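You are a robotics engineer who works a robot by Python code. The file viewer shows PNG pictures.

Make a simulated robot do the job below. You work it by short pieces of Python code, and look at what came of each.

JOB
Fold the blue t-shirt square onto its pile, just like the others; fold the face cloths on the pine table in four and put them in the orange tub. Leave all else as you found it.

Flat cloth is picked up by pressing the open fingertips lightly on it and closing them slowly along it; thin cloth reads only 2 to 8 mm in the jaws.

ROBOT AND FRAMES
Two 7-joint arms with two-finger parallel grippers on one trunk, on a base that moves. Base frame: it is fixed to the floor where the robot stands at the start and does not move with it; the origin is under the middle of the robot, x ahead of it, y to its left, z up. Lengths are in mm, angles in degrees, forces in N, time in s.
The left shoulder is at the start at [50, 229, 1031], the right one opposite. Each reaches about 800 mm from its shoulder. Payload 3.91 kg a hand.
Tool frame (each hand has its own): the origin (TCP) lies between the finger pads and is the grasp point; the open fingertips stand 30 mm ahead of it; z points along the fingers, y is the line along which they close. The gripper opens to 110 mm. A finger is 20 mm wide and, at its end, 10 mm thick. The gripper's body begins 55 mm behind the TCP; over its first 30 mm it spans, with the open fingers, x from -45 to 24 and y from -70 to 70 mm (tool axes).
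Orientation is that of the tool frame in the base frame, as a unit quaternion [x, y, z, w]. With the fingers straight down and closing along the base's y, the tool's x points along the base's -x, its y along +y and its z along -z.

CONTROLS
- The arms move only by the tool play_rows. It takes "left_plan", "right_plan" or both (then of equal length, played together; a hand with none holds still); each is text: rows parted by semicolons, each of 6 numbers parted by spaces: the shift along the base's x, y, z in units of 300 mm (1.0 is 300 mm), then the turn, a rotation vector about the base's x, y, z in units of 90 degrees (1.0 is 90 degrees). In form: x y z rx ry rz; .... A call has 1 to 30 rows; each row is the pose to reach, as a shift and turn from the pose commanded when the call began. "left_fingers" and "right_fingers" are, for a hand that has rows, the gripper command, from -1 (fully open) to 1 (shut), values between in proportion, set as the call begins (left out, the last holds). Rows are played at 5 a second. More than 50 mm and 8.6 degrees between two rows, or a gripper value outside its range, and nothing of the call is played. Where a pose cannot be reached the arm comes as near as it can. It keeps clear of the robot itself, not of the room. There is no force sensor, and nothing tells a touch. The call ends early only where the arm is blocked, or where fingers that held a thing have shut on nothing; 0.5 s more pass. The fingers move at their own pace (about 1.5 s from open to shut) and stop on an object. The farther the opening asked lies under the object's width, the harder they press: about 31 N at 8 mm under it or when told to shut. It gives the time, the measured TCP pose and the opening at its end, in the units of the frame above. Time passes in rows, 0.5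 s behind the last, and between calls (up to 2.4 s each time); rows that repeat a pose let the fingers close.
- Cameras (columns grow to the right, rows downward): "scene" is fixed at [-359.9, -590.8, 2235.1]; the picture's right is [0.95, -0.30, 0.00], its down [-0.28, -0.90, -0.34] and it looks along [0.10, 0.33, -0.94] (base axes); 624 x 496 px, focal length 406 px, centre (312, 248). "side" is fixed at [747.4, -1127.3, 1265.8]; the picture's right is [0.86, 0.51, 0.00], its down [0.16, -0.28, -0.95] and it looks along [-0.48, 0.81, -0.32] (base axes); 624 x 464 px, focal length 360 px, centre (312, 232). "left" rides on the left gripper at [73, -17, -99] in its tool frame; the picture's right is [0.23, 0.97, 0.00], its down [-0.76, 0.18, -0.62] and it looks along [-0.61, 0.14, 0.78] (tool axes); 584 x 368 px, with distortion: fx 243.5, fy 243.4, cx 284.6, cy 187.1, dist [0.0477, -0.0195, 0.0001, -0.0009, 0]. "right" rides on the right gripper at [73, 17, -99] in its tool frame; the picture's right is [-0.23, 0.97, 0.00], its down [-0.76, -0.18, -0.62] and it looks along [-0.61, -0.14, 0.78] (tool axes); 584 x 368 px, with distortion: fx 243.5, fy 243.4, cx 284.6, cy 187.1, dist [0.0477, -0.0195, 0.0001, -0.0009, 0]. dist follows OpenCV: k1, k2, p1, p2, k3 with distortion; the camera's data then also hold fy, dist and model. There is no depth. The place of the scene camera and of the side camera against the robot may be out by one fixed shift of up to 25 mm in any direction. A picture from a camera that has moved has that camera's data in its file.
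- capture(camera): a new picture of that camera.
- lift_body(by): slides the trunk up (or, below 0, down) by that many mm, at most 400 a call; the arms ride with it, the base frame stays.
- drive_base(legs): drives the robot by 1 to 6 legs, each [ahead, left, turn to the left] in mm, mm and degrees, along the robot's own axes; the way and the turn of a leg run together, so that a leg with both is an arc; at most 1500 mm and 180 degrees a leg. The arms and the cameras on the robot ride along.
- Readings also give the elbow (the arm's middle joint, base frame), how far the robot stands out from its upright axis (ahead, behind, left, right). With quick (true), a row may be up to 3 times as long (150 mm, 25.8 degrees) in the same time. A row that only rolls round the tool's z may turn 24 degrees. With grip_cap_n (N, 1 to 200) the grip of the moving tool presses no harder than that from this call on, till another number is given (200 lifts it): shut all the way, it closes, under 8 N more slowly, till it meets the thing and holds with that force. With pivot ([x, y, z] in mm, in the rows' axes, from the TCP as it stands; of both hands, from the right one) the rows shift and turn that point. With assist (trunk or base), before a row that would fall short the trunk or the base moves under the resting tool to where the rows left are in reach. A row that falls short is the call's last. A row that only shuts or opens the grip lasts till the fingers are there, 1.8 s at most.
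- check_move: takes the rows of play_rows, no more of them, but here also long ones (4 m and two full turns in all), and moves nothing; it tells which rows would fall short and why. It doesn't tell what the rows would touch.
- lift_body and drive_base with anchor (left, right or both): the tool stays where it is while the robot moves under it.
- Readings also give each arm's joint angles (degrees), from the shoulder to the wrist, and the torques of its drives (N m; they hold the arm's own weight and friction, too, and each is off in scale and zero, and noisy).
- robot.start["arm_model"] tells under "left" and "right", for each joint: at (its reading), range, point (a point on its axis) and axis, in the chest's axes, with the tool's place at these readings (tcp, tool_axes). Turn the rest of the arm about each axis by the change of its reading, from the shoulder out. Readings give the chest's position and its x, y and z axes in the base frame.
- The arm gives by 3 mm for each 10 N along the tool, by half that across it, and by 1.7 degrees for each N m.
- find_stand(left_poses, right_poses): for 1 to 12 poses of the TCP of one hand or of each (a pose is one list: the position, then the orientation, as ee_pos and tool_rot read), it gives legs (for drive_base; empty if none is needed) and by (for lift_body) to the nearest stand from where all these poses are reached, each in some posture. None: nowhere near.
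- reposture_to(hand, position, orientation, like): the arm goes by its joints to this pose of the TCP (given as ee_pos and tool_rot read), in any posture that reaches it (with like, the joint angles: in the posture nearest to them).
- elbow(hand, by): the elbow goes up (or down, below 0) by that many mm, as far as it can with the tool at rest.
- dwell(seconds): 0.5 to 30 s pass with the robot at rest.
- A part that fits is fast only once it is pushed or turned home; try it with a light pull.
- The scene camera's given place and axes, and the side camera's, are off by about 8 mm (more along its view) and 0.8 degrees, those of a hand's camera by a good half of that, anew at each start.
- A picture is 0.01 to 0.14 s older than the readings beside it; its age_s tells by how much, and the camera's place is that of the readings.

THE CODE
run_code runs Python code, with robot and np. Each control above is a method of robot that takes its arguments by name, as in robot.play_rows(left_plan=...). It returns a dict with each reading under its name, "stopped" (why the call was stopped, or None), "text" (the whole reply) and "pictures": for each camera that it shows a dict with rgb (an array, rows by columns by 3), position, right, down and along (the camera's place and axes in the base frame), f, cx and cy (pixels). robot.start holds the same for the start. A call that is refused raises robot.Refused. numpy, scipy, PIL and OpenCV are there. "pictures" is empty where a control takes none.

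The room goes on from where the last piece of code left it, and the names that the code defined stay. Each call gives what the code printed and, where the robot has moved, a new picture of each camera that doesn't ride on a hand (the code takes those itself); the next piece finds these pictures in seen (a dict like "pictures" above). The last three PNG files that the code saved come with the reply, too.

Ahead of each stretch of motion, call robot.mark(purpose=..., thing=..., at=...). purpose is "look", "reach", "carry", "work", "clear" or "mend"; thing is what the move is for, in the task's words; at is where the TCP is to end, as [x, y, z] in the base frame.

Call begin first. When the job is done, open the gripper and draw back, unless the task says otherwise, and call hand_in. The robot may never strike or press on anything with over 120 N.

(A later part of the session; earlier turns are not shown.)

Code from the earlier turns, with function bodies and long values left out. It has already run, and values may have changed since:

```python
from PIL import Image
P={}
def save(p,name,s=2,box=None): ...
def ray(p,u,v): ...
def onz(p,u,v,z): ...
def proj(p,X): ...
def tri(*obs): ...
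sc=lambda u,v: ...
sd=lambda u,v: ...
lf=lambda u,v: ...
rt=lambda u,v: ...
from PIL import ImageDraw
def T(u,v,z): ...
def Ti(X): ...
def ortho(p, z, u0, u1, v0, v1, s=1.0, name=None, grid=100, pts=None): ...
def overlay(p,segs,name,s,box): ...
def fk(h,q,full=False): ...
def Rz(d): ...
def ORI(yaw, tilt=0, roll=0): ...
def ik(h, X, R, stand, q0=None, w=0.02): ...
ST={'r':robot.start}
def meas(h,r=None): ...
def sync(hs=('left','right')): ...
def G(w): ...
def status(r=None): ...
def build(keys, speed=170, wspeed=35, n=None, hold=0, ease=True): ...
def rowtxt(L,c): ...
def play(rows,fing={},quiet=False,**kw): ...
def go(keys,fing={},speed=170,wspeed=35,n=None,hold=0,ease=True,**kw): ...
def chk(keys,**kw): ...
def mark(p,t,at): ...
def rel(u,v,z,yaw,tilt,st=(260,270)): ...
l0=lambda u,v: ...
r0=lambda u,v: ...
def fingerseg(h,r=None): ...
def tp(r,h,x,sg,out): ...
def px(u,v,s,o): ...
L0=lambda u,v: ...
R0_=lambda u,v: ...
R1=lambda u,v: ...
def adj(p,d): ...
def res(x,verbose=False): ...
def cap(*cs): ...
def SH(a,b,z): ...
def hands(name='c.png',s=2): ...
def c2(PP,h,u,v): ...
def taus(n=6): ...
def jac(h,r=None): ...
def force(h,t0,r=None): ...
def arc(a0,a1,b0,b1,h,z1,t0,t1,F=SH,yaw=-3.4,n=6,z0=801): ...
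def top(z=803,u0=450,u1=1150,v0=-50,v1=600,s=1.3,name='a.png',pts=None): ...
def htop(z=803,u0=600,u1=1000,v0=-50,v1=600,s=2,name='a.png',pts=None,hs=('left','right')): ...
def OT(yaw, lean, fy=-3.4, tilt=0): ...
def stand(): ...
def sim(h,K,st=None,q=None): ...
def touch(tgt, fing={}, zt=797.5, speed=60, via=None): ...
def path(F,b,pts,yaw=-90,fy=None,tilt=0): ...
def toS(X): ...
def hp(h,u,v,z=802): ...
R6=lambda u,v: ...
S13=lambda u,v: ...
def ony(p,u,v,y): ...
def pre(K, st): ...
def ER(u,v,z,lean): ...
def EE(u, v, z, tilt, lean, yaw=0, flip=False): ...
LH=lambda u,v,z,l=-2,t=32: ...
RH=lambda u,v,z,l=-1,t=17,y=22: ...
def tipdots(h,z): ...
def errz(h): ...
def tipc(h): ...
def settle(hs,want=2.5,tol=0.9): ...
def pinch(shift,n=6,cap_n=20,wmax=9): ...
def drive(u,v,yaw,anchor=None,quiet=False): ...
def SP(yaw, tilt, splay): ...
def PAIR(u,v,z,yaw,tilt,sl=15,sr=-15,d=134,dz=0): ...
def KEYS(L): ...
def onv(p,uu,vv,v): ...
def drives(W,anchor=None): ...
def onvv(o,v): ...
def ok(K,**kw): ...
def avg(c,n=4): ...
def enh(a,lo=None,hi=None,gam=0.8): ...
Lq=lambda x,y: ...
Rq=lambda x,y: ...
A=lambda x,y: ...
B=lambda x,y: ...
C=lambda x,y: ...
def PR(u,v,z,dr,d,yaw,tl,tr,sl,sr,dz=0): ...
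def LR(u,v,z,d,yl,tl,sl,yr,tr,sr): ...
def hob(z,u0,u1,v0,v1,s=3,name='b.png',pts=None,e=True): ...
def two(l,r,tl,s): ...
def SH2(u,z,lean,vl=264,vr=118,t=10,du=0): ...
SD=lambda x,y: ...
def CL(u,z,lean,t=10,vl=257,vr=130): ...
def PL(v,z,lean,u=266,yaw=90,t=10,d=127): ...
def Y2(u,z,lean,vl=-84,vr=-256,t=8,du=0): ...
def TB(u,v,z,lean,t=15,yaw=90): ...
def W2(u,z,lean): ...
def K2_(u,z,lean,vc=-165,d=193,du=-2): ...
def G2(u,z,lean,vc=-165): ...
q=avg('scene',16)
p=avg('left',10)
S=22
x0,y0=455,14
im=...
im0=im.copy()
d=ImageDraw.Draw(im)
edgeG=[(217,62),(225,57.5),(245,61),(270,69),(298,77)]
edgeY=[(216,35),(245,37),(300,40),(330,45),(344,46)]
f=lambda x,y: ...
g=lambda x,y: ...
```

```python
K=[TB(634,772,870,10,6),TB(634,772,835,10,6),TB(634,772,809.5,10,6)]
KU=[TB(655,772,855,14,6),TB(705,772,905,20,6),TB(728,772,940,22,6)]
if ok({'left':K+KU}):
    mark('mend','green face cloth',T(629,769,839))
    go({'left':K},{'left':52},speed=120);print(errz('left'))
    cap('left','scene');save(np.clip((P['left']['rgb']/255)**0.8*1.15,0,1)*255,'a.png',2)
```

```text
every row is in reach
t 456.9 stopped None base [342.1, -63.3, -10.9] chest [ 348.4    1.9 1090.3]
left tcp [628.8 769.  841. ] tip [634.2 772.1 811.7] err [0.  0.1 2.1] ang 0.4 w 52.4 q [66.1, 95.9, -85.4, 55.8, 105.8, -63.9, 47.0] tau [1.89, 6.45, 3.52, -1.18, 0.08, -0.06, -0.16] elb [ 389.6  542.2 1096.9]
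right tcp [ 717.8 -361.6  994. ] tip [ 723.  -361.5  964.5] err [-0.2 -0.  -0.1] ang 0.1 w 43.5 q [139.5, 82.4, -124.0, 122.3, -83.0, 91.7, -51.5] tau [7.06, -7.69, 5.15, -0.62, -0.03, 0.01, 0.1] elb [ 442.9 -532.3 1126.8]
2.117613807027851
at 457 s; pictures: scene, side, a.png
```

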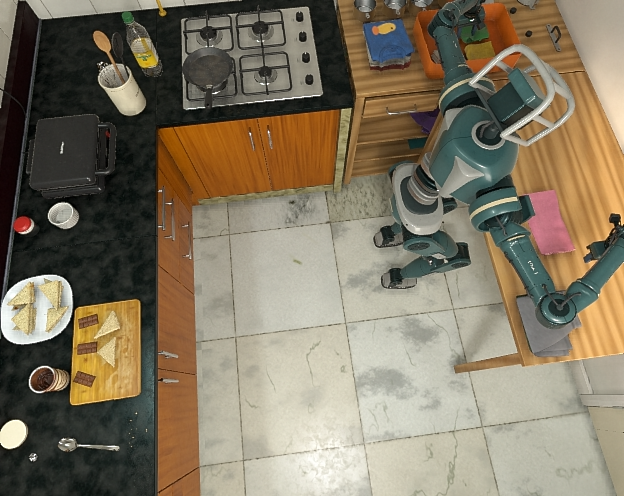

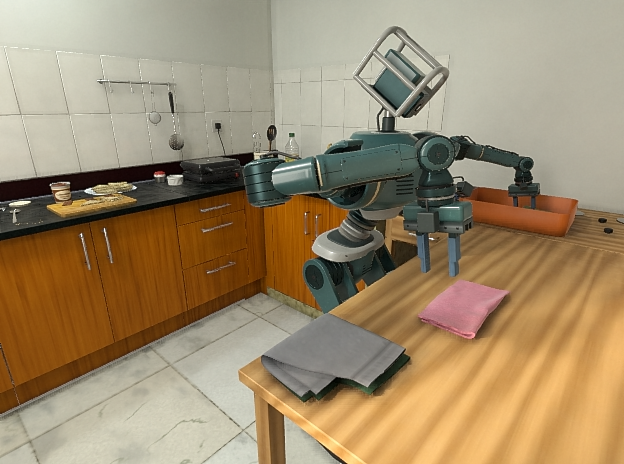

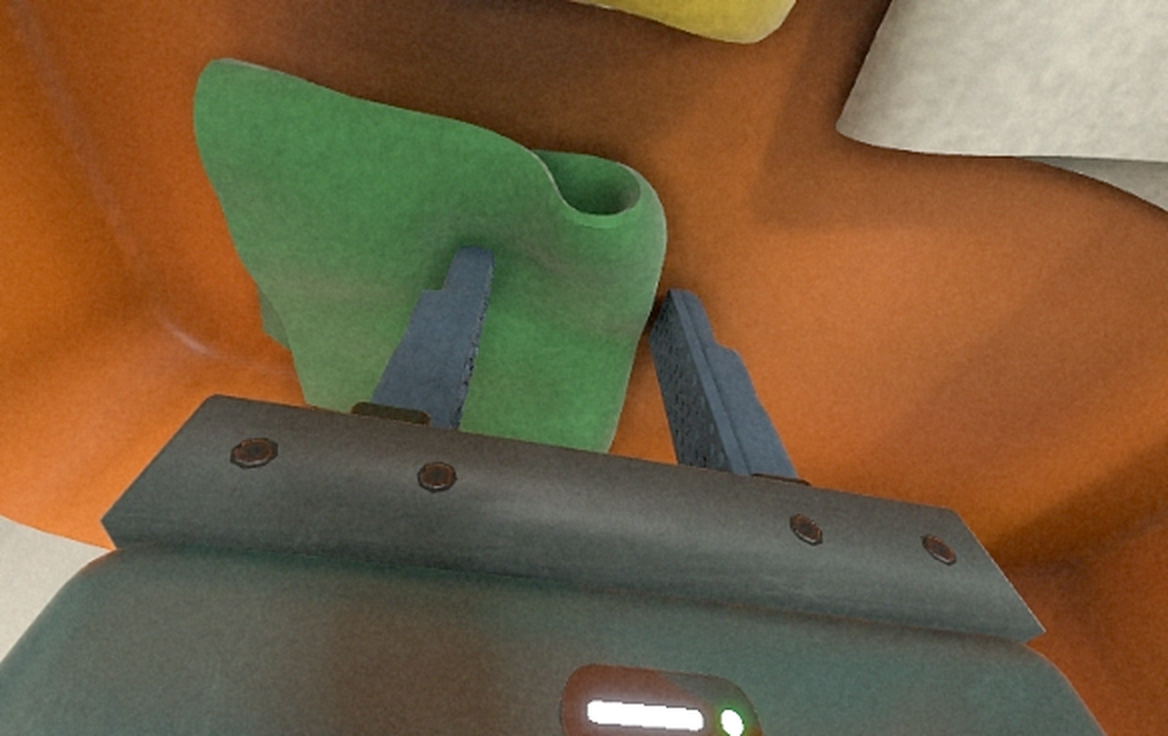

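```python
pinch({'left':T(5,0,-1.5)},n=5,cap_n=20,wmax=22)
cap('left','scene');save(np.clip((P['left']['rgb']/255)**0.8*1.15,0,1)*255,'a.png',2);status()
```

```text
w {'left': 13.6} 459.1
t 459.1 stopped None base [342.1, -63.2, -10.9] chest [ 348.4    1.5 1090.2]
left tcp [634.5 768.9 840.9] tip [640.1 772.  811.6] err [ 0.8 -0.   3.5] ang 0.7 w 13.6 q [66.0, 95.1, -85.1, 55.1, 105.6, -63.8, 47.3] tau [1.25, 5.81, 2.66, -1.02, -0.08, -0.36, -0.18] elb [ 393.7  542.1 1095.1]
right tcp [ 717.7 -361.8  993.9] tip [ 723.  -361.7  964.4] err [-0.3 -0.3 -0.2] ang 0.1 w 43.5 q [139.5, 82.4, -124.0, 122.3, -83.0, 91.7, -51.5] tau [7.01, -7.32, 4.58, -0.72, 0.02, -0.06, 0.06] elb [ 442.6 -532.5 1126.1]
at 459 s; pictures: scene, side, a.png
```

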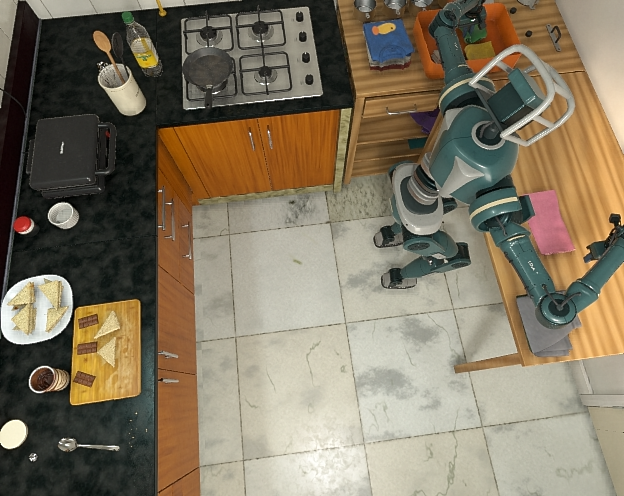

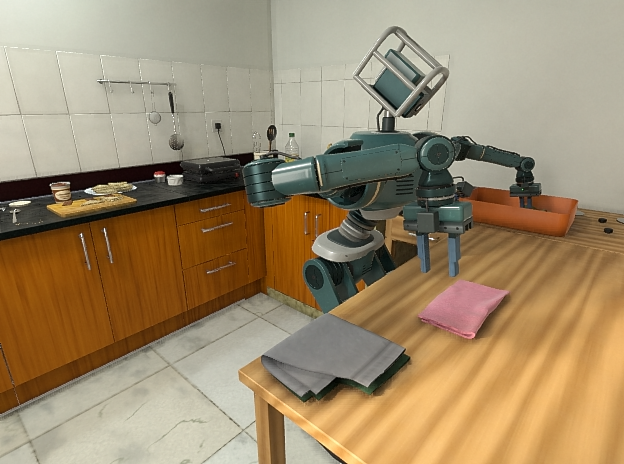

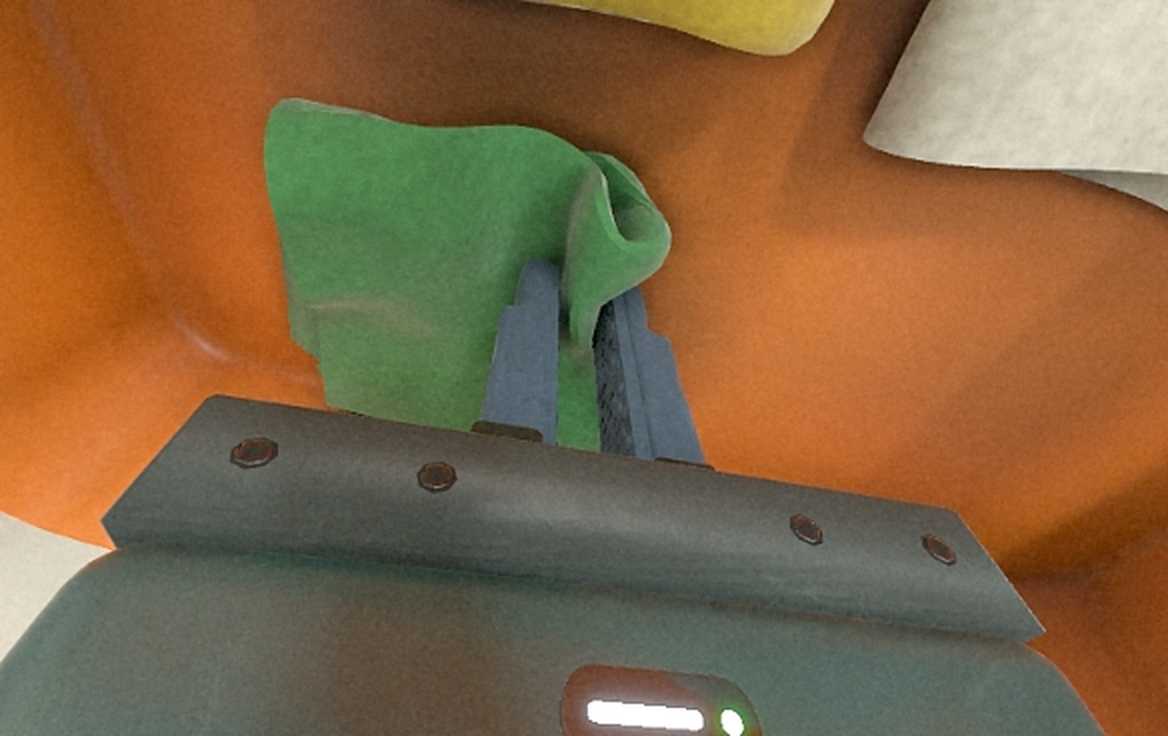

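```python
KU=[TB(660,772,858,14,6),TB(705,772,905,19,6),TB(730,770,942,21,6)]
mark('mend','green face cloth',T(719,767,970))
go({'left':KU},speed=130)
q=avg('scene',6);save(np.clip((q['rgb']/255)**0.7*1.3,0,1)*255,'b.png',12,(440,0,530,70))
p=avg('left',3);save(np.clip((p['rgb']/255)**0.8*1.15,0,1)*255,'a.png',2)
s=avg('side',6);save(np.clip((s['rgb']/255)**0.7*1.3,0,1)*255,'c.png',10,(515,155,590,235))
```

```text
t 461.6 stopped None base [342.1, -63.2, -10.9] chest [ 348.4    2.4 1090.1]
left tcp [719.3 767.9 970.1] tip [730.  770.7 942.2] err [0.1 0.8 0.2] ang 0.2 w 12.6 q [80.1, 85.2, -63.0, 44.9, 86.7, -82.0, 47.5] tau [6.52, 2.91, 5.13, 0.72, 0.42, 0.19, -0.24] elb [ 444.6  538.7 1092. ]
right tcp [ 718.  -361.   994.2] tip [ 723.2 -360.9  964.7] err [0.  0.5 0.1] ang 0.0 w 43.5 q [139.5, 82.4, -124.0, 122.3, -83.0, 91.7, -51.5] tau [7.28, -7.47, 5.18, -0.55, -0.04, -0.09, 0.07] elb [ 442.7 -532.2 1126.8]
at 462 s; pictures: scene, side, b.png, a.png, c.png
```

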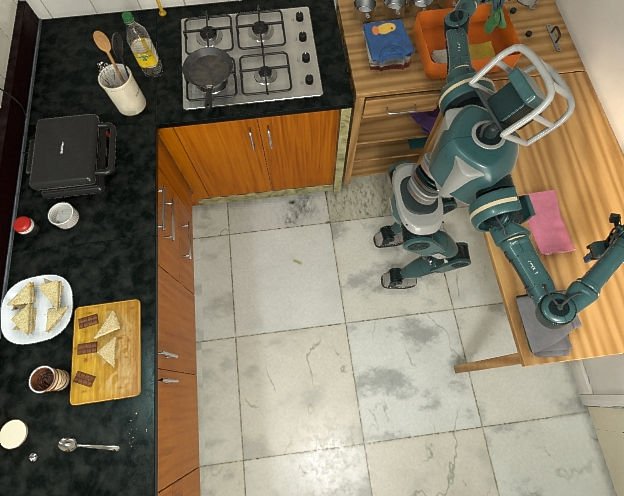

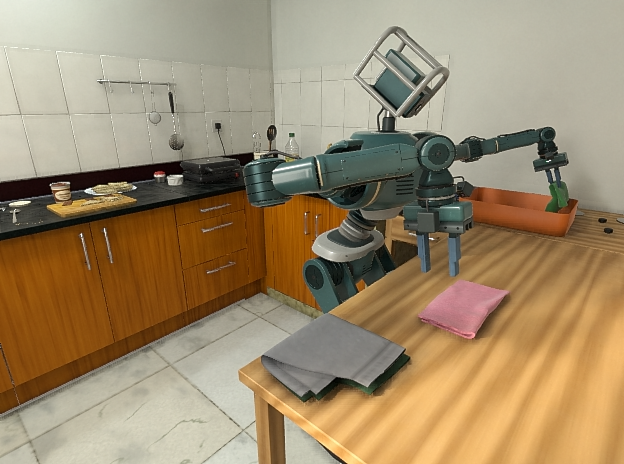

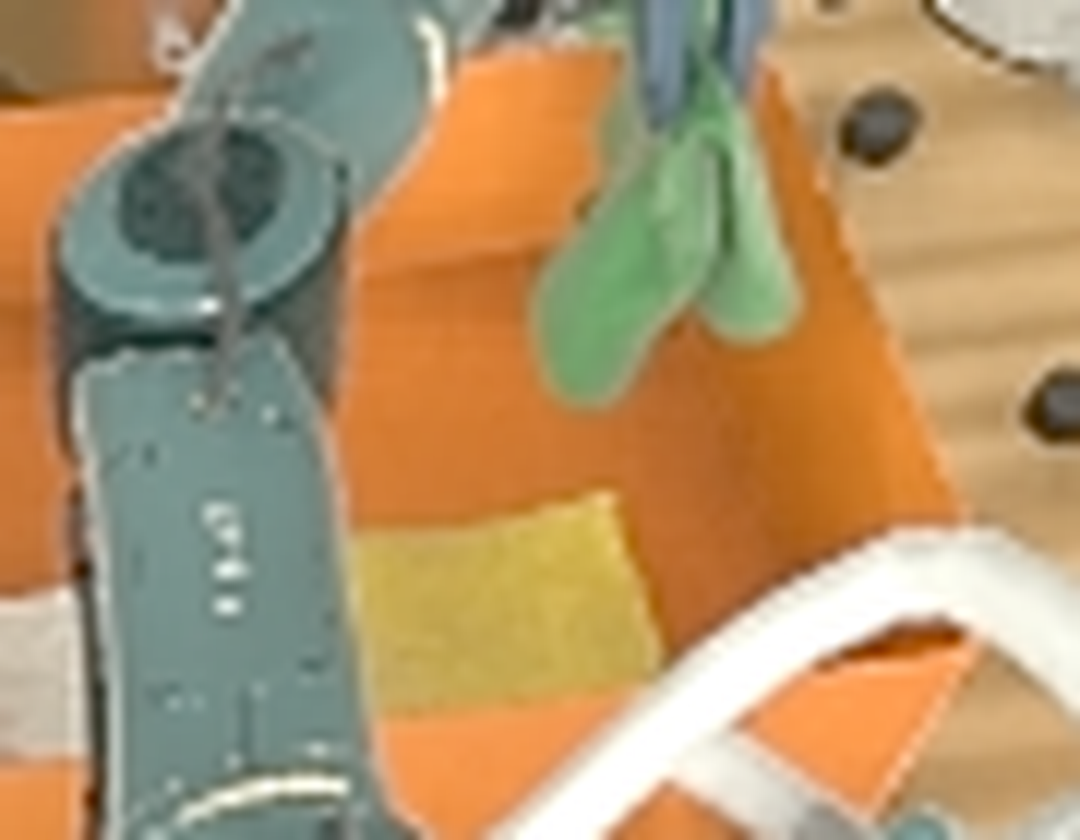

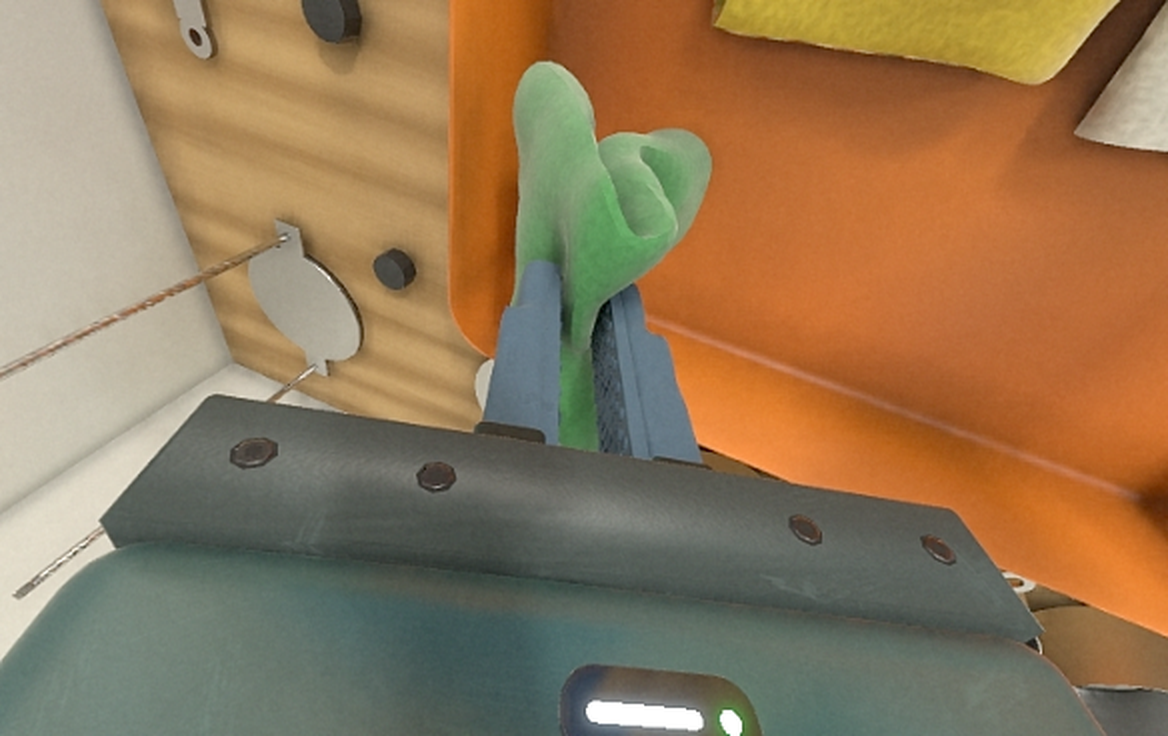

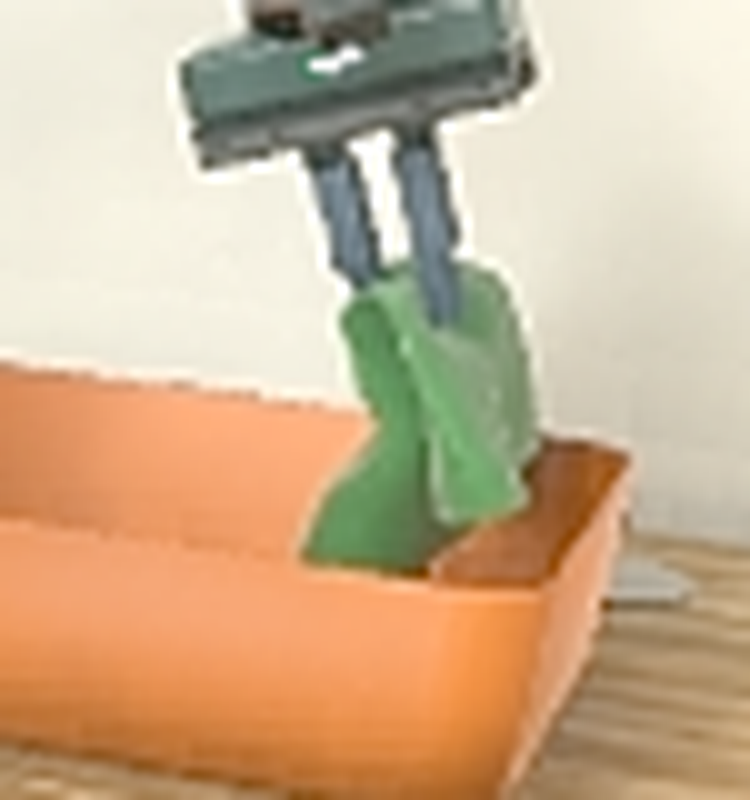

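```python
for n,ob in(('-u half end',[(p,346,68),(q,488.3,32.5)]),('+u half end',[(p,272,34),(q,502.4,27.5),(s,561,206)]),('-u half knee',[(p,312,67),(q,498.5,20),(s,552.5,197)]),('corner loop',[(p,325,116),(s,550,186)])):
    X,e=tri(*ob);print(n,Ti(X),e)
save(np.clip((p['rgb']/255)**0.7*1.25,0,1)*255,'a.png',7,(230,15,380,180))
```

```text
-u half end [723.6 744.2 835.8] [1.5, 1.5]
+u half end [766.5 725.1 878.4] [8.6, 3.6, 6.1]
-u half knee [730.8 728.5 910.6] [3.9, 2.5, 6.2]
corner loop [710.5 736.6 949.4] [3.1, 3.1]
at 462 s; pictures: a.png
```

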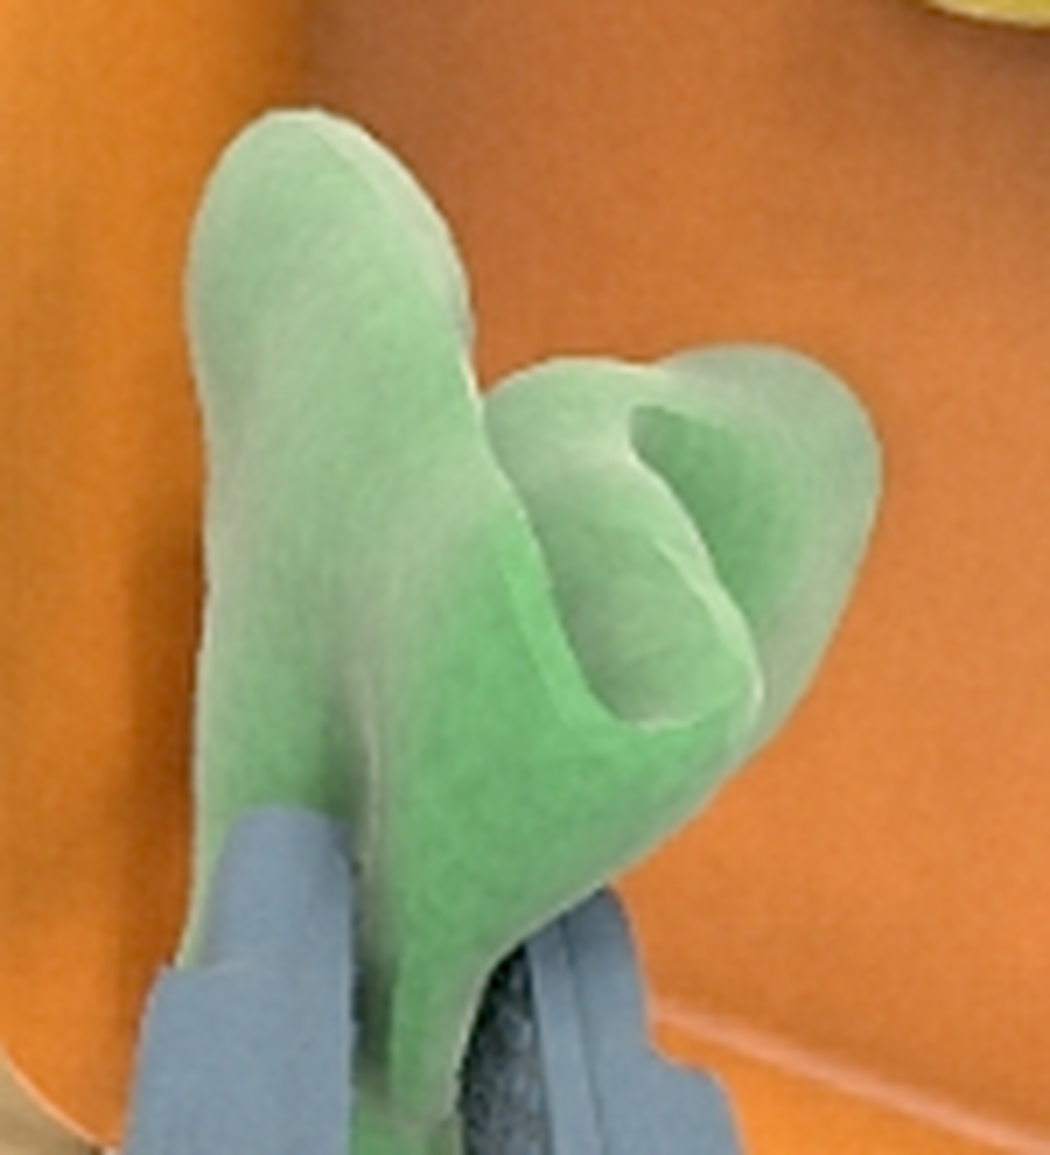

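```python
KB=[TB(752,748,917,23,6,98),TB(741,760,897,28,6,98),TB(714,770,882,32,6,96),TB(670,773,850,37,6,92),TB(634,773,825,42,6,90)]
if ok({'left':KB},speed=100):
    mark('mend','green face cloth',T(614,771,847))
    go({'left':KB},speed=100)
q=avg('scene',8);save(np.clip((q['rgb']/255)**0.7*1.3,0,1)*255,'b.png',18,(450,8,506,58))
p=avg('left',3);save(np.clip((p['rgb']/255)**0.8*1.15,0,1)*255,'a.png',2)
```

```text
every row is in reach
t 465.8 stopped None base [342.1, -63.2, -10.9] chest [ 348.6    2.4 1088.6]
left tcp [614.3 771.1 847.9] tip [634.3 773.3 825.7] err [0.3 0.4 0.7] ang 0.2 w 11.9 q [84.7, 109.0, -109.3, 62.6, 144.7, -43.6, 14.5] tau [0.24, 2.54, 6.24, -1.54, 0.49, 0.08, -0.2] elb [ 316.7  531.2 1090. ]
right tcp [ 718.  -361.1  994.2] tip [ 723.2 -361.   964.7] err [0.  0.4 0.1] ang 0.0 w 43.5 q [139.6, 82.3, -123.8, 122.2, -82.8, 92.0, -51.5] tau [6.72, -8.42, 4.86, -0.42, 0.07, -0.07, 0.07] elb [ 443.6 -532.1 1125.1]
at 466 s; pictures: scene, side, b.png, a.png
```

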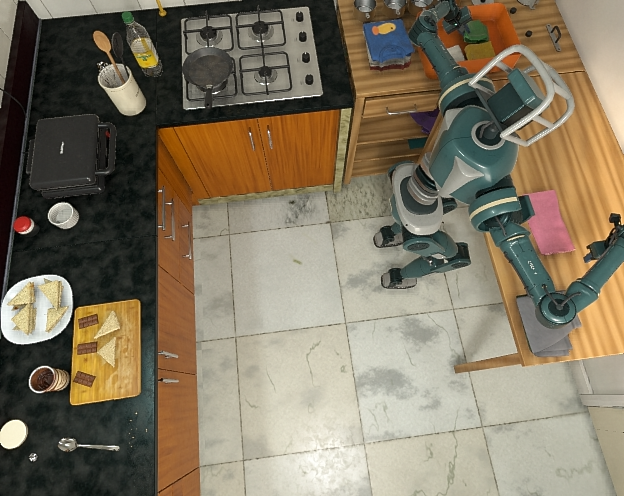

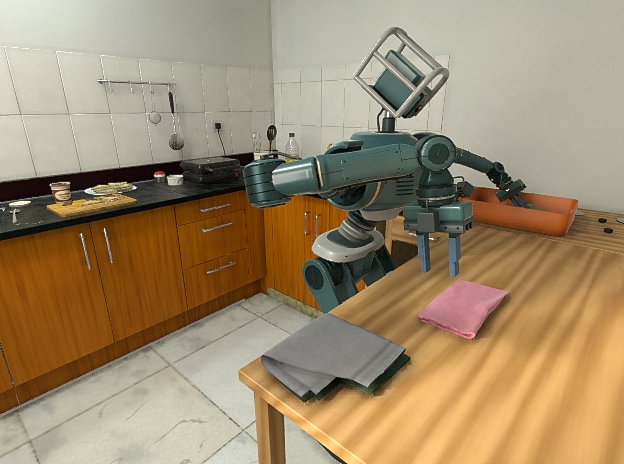

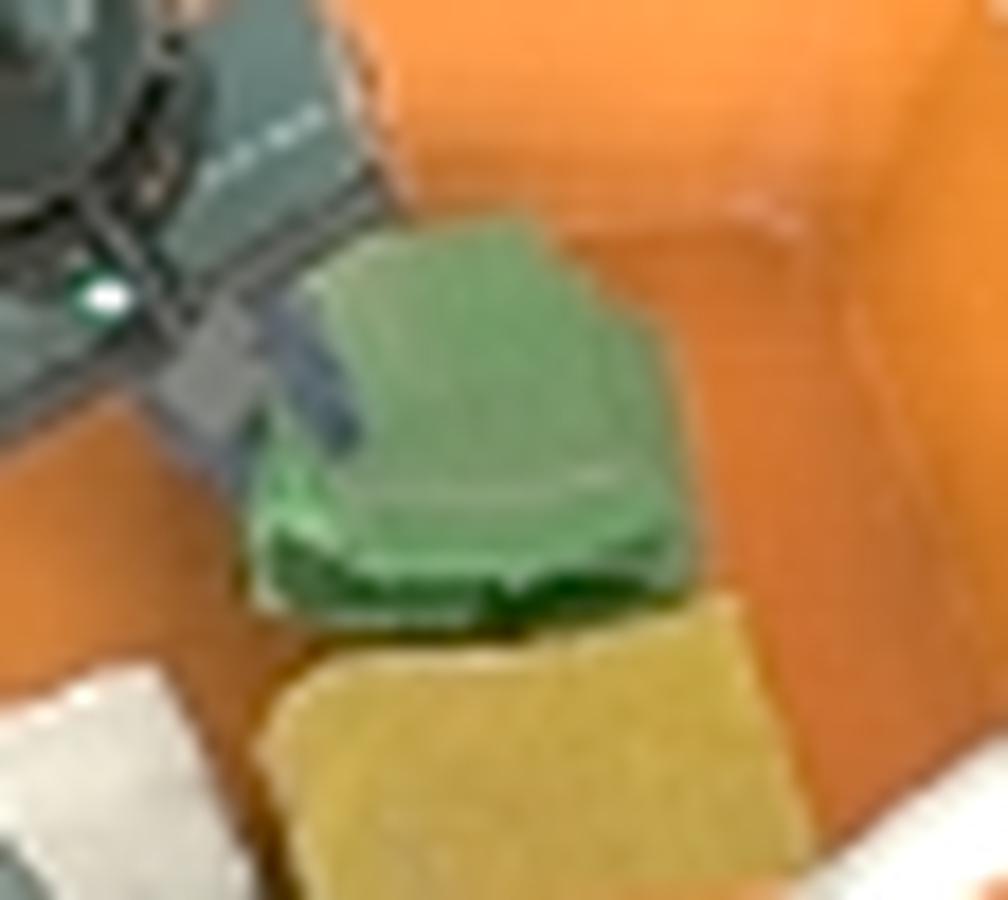

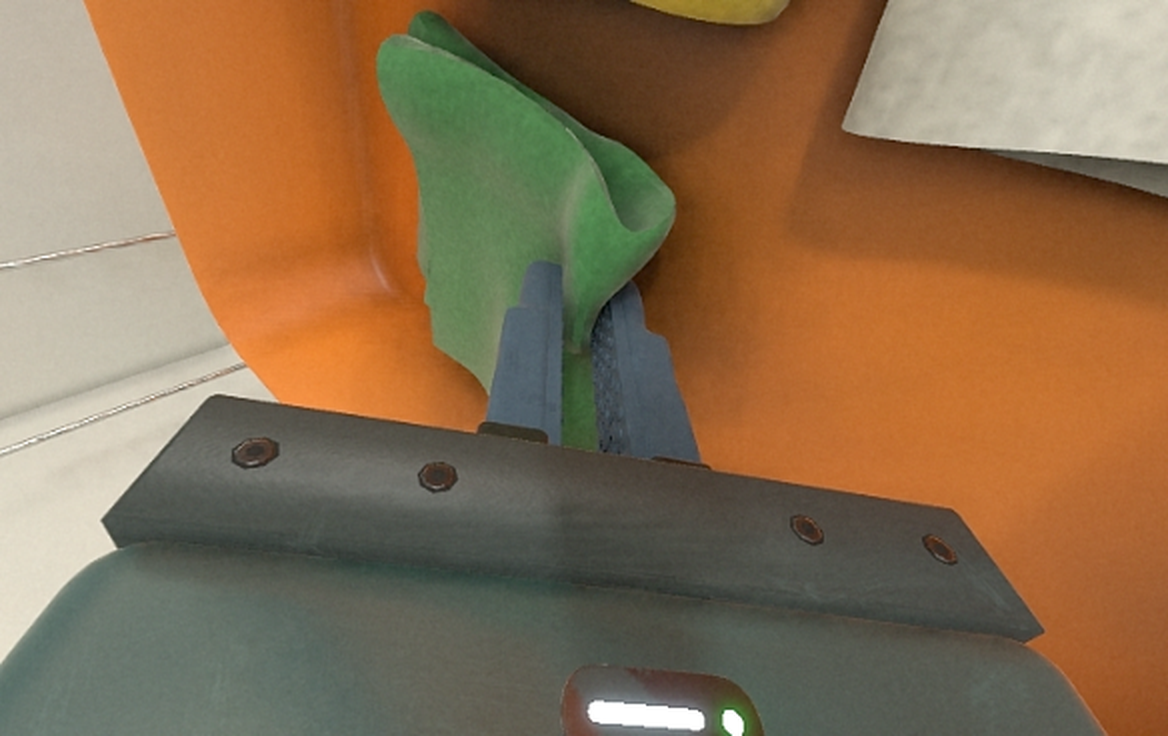

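```python
mark('clear','green face cloth',T(645,730,975))
go({'left':[TB(631,773,828,42,6)]},{'left':32},n=2,quiet=True)
K=[TB(603,772,854,37,6),TB(605,762,897,22,4),TB(650,730,945,6,0,85)]
if ok({'left':K}): go({'left':K},speed=170)
q=avg('scene',6);save(np.clip((q['rgb']/255)**0.7*1.3,0,1)*255,'b.png',16,(450,8,506,58))
p=avg('left',4);save(np.clip((p['rgb']/255)**0.8*1.15,0,1)*255,'a.png',2)
ortho(dict(p,rgb=np.clip((p['rgb']/255)**0.7*1.25,0,1)*255),815,420,830,640,900,2.5,'c.png',50);
```

```text
every row is in reach
t 468.7 stopped None base [342.1, -63.3, -10.9] chest [ 348.4    2.4 1088.6]
left tcp [647.2 729.8 975.7] tip [650.5 729.5 945.9] err [ 0.4 -0.5  0.9] ang 0.3 w 32.0 q [48.5, 94.5, -37.5, 57.0, 90.6, -96.4, 49.5] tau [4.68, 10.66, 5.56, -0.43, 0.08, -0.14, -0.25] elb [ 400.9  541.6 1108. ]
right tcp [ 717.9 -361.1  994.2] tip [ 723.1 -360.9  964.7] err [-0.1  0.5  0.1] ang 0.0 w 43.5 q [139.6, 82.3, -123.8, 122.2, -82.8, 92.0, -51.5] tau [7.1, -7.35, 4.88, -0.47, 0.1, -0.05, 0.08] elb [ 443.6 -532.1 1125.1]
at 469 s; pictures: scene, side, b.png, a.png, c.png
```

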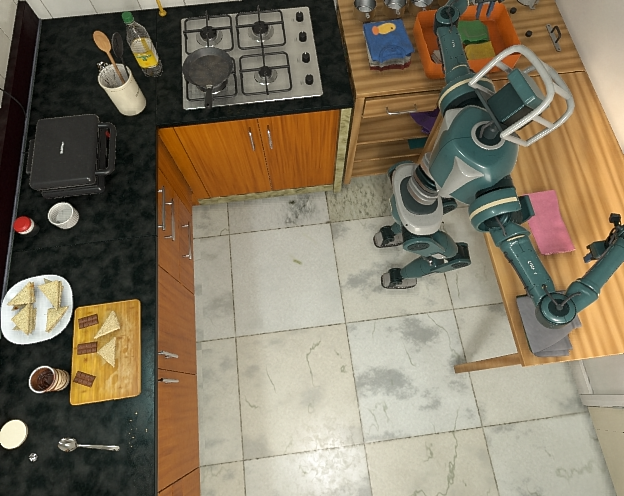

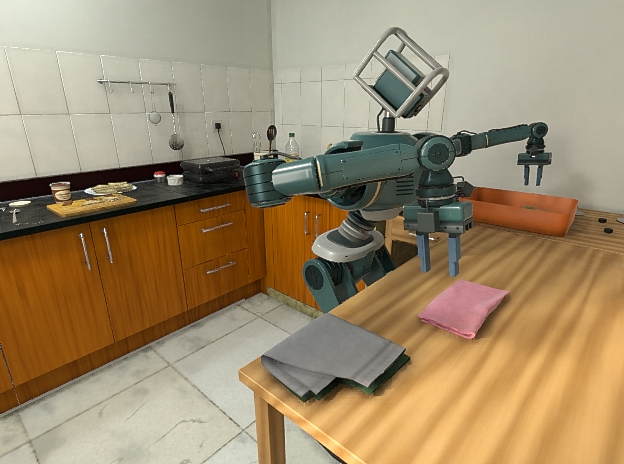

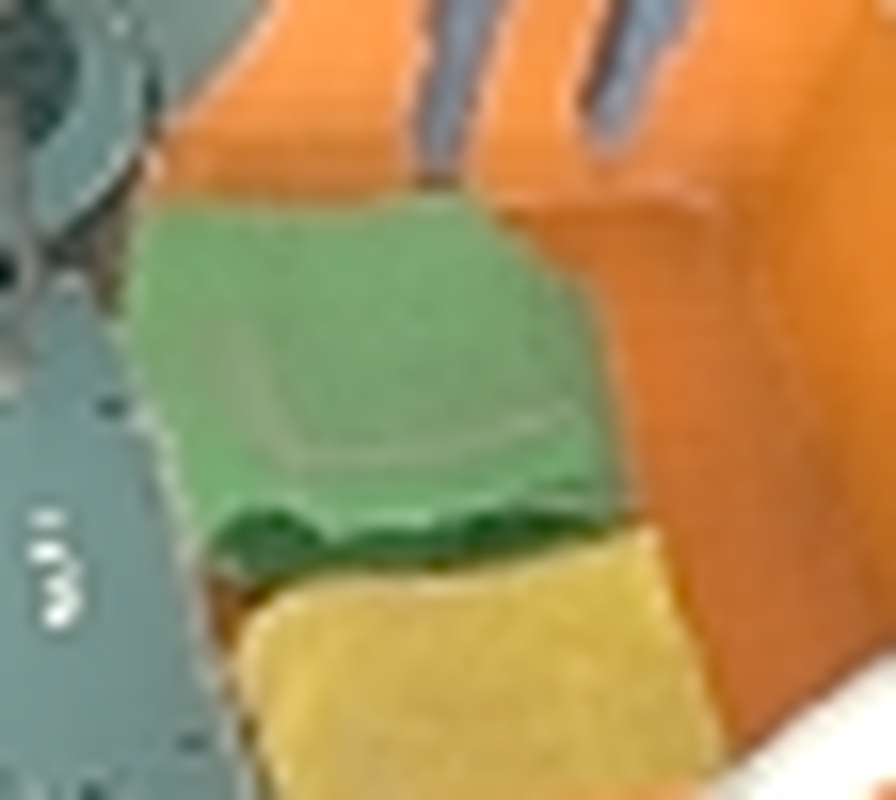

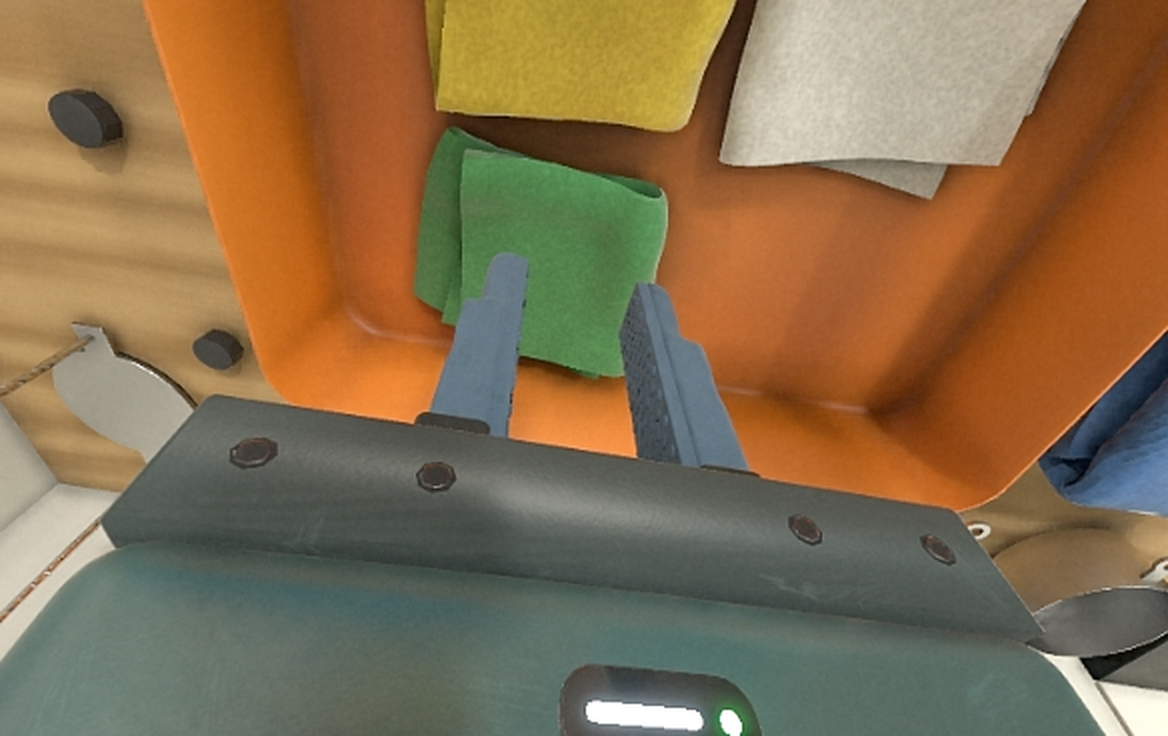

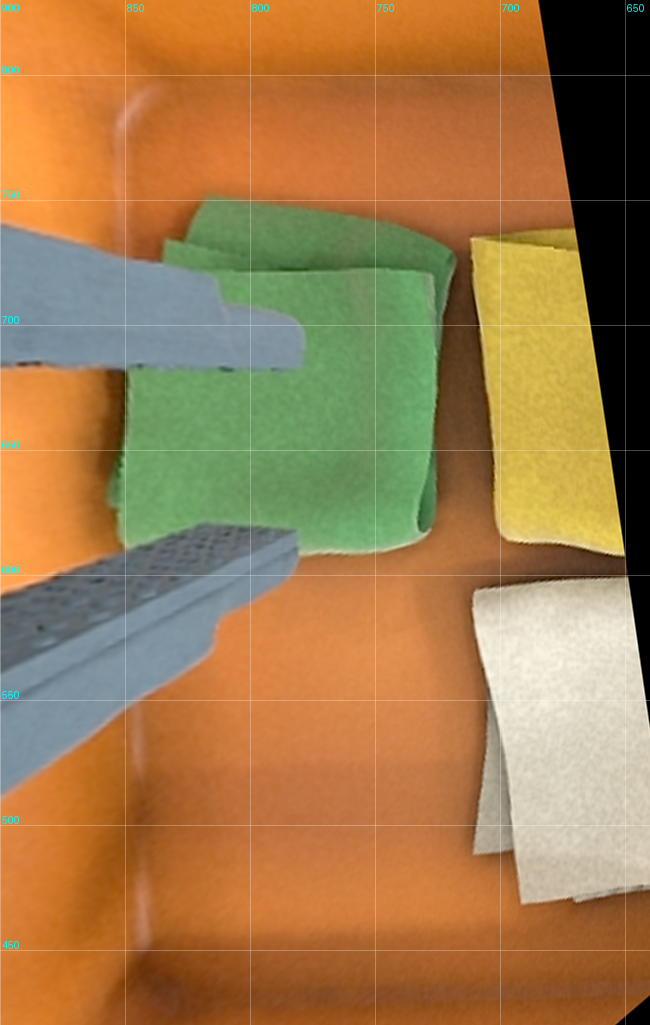

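```python
K=[(T(720,540,965),SP(62,5,0)),(T(780,200,955),SP(28,10,0)),(T(740,-80,900),SP(5,12,0)),(T(722,-160,868),SP(0,12,0))]
if ok({'left':K}):
    mark('reach','pink face cloth',T(716,-160,897))
    go({'left':K},{'left':52},speed=280,wspeed=55)
cap('scene','side','left');save(P['left'],'a.png',2)
ortho(P['left'],807,600,840,-340,0,3,'c.png',50);
```

```text
every row is in reach
t 474.1 stopped None base [342.1, -63.3, -10.9] chest [ 348.4    2.4 1088.7]
left tcp [ 715.9 -160.2  898.3] tip [ 722.  -160.2  868.9] err [ 0.2 -0.2  1. ] ang 0.3 w 52.0 q [87.8, -13.3, -88.9, 83.9, 76.0, -92.9, 96.7] tau [11.6, 0.02, 6.48, -0.39, -0.16, -0.08, -0.17] elb [ 696.1  139.5 1078. ]
right tcp [ 718.  -361.   994.2] tip [ 723.2 -360.9  964.7] err [0.  0.5 0.1] ang 0.0 w 43.5 q [139.1, 82.4, -123.2, 122.2, -82.9, 92.0, -51.5] tau [7.04, -7.06, 4.91, -0.65, 0.07, -0.03, 0.05] elb [ 443.6 -532.1 1125.1]
at 474 s; pictures: scene, side, a.png, c.png
```

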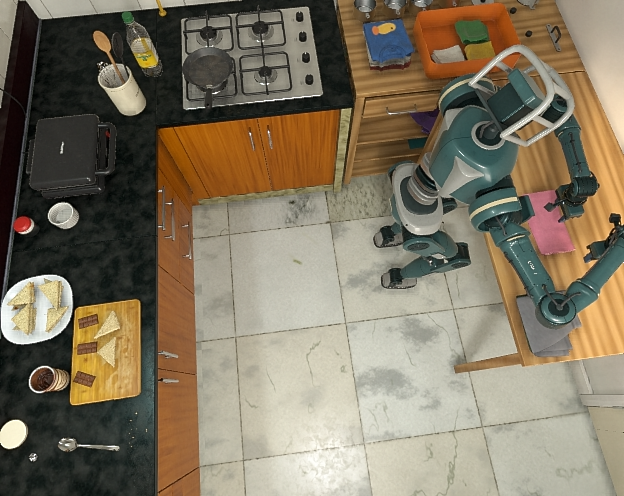

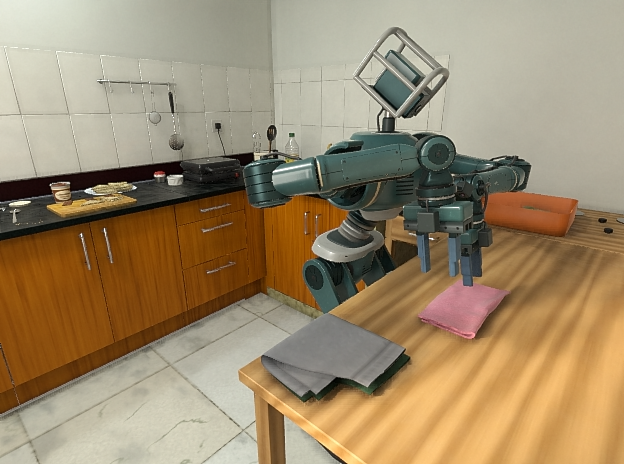

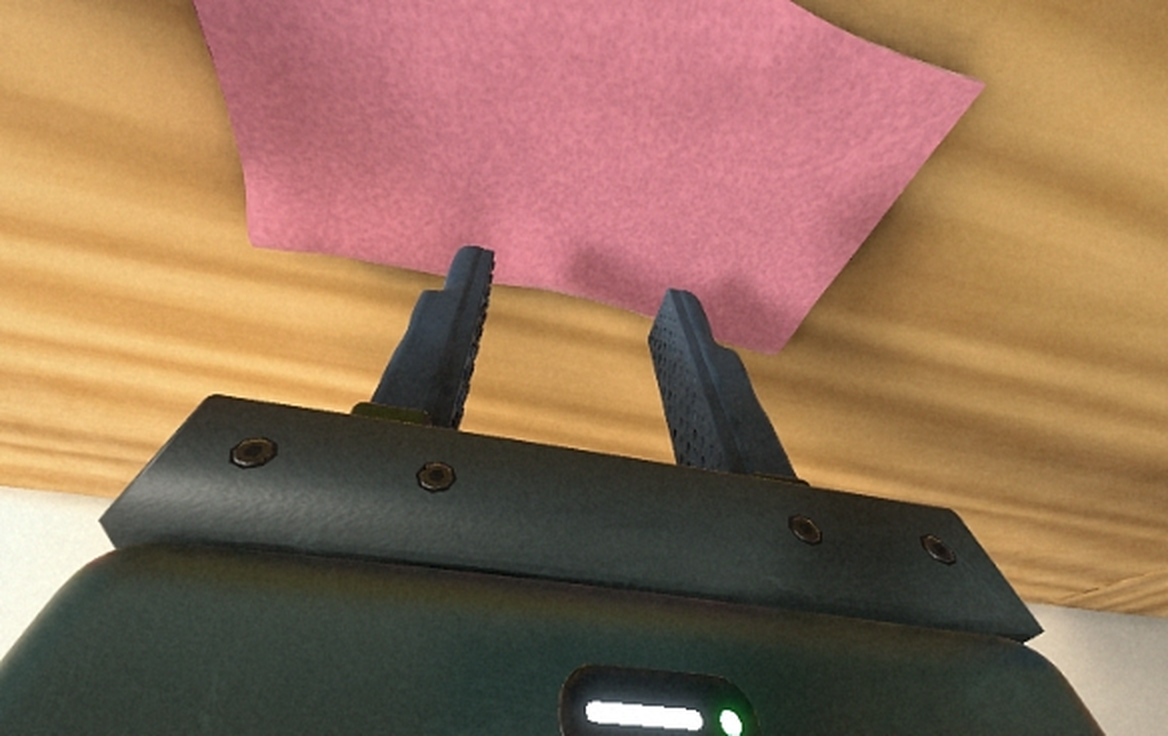

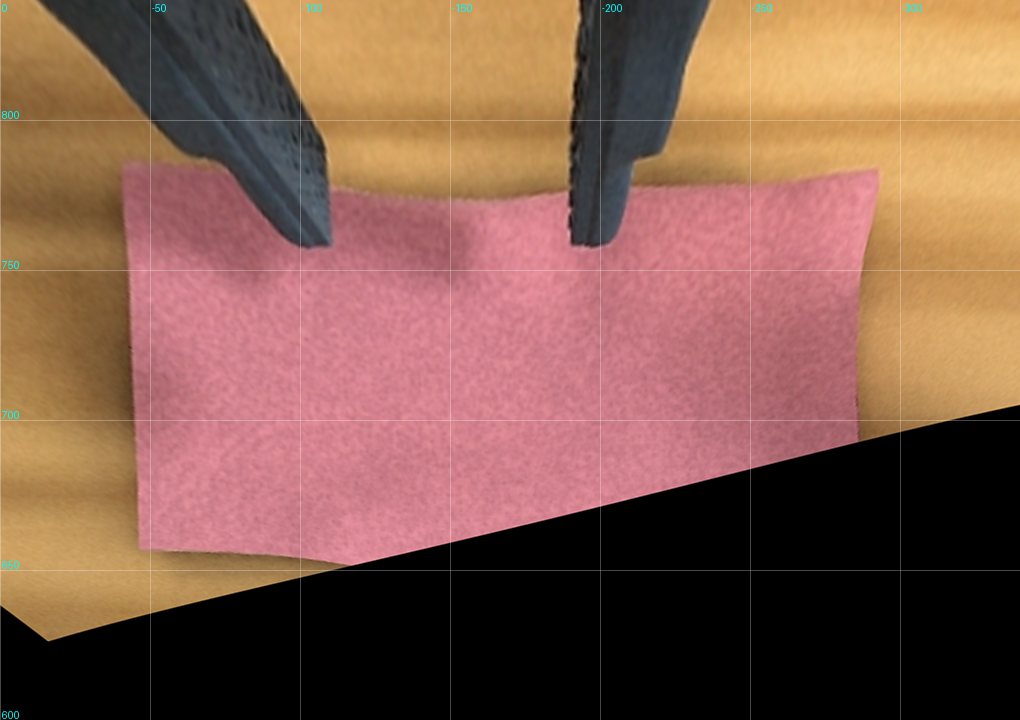

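```python
RG=SP(0,12,0)
K0=[(T(711,-162.5,830),RG),(T(711,-162.5,802),RG)]
KU=[(T(711,-162,870),RG),(T(720,-130,945),SP(3,12,0))]
KC=[(T(770,200,1000),SP(35,12,5)),(T(660,540,1020),SP(72,12,0)),TB(560,745,1012,-5,12,92),TB(485,786,962,-15,12,96)]
KB=[TB(466,792,920,-23,12,97),TB(479,785,899,-28,12,97),TB(505,779,884,-31,12,95),TB(543,778,850,-33,12,92),TB(570,778,824,-34,12,90)]
if ok({'left':K0+KU+KC+KB}):
    mark('reach','pink face cloth',T(705,-162,832))
    go({'left':K0},speed=110,quiet=True);print(errz('left'))
    settle(['left'],2.5,1.0)
    mark('work','pink face cloth',T(705,-162,832))
    pinch({'left':np.array([0,0,-0.4])},n=5,cap_n=20,wmax=14)
    cap('left');save(P['left'],'c.png',1.5)
    if ST['r']['left_grip_width']>8:
        mark('carry','pink face cloth',T(493,780,990))
        go({'left':KU},speed=140)
        cap('left','side');save(P['left'],'a.png',1.8);save(P['side'],'b.png',6,(420,200,540,330))
```

```text
every row is in reach
2.5555719779856645
press {'left': np.float64(2.6)}
w {'left': 9.9} 478.4
t 480.4 stopped None base [342.1, -63.2, -10.9] chest [ 348.5    2.6 1087.6]
left tcp [ 713.7 -129.9  975.2] tip [ 719.9 -129.7  945.8] err [-0.1  0.4  0.9] ang 0.3 w 8.8 q [96.8, -8.4, -82.8, 89.5, 84.9, -98.3, 100.2] tau [11.43, 1.12, 6.41, -0.87, -0.24, -0.05, -0.13] elb [ 700.3  165.6 1126.1]
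right tcp [ 717.7 -361.1  994.4] tip [ 722.9 -361.1  964.9] err [-0.3  0.5  0.3] ang 0.2 w 43.5 q [140.0, 82.3, -124.0, 122.1, -82.7, 92.0, -51.5] tau [6.57, -6.98, 4.94, -0.36, -0.02, -0.1, 0.07] elb [ 443.6 -531.1 1125.1]
at 481 s; pictures: scene, side, c.png, a.png, b.png
```

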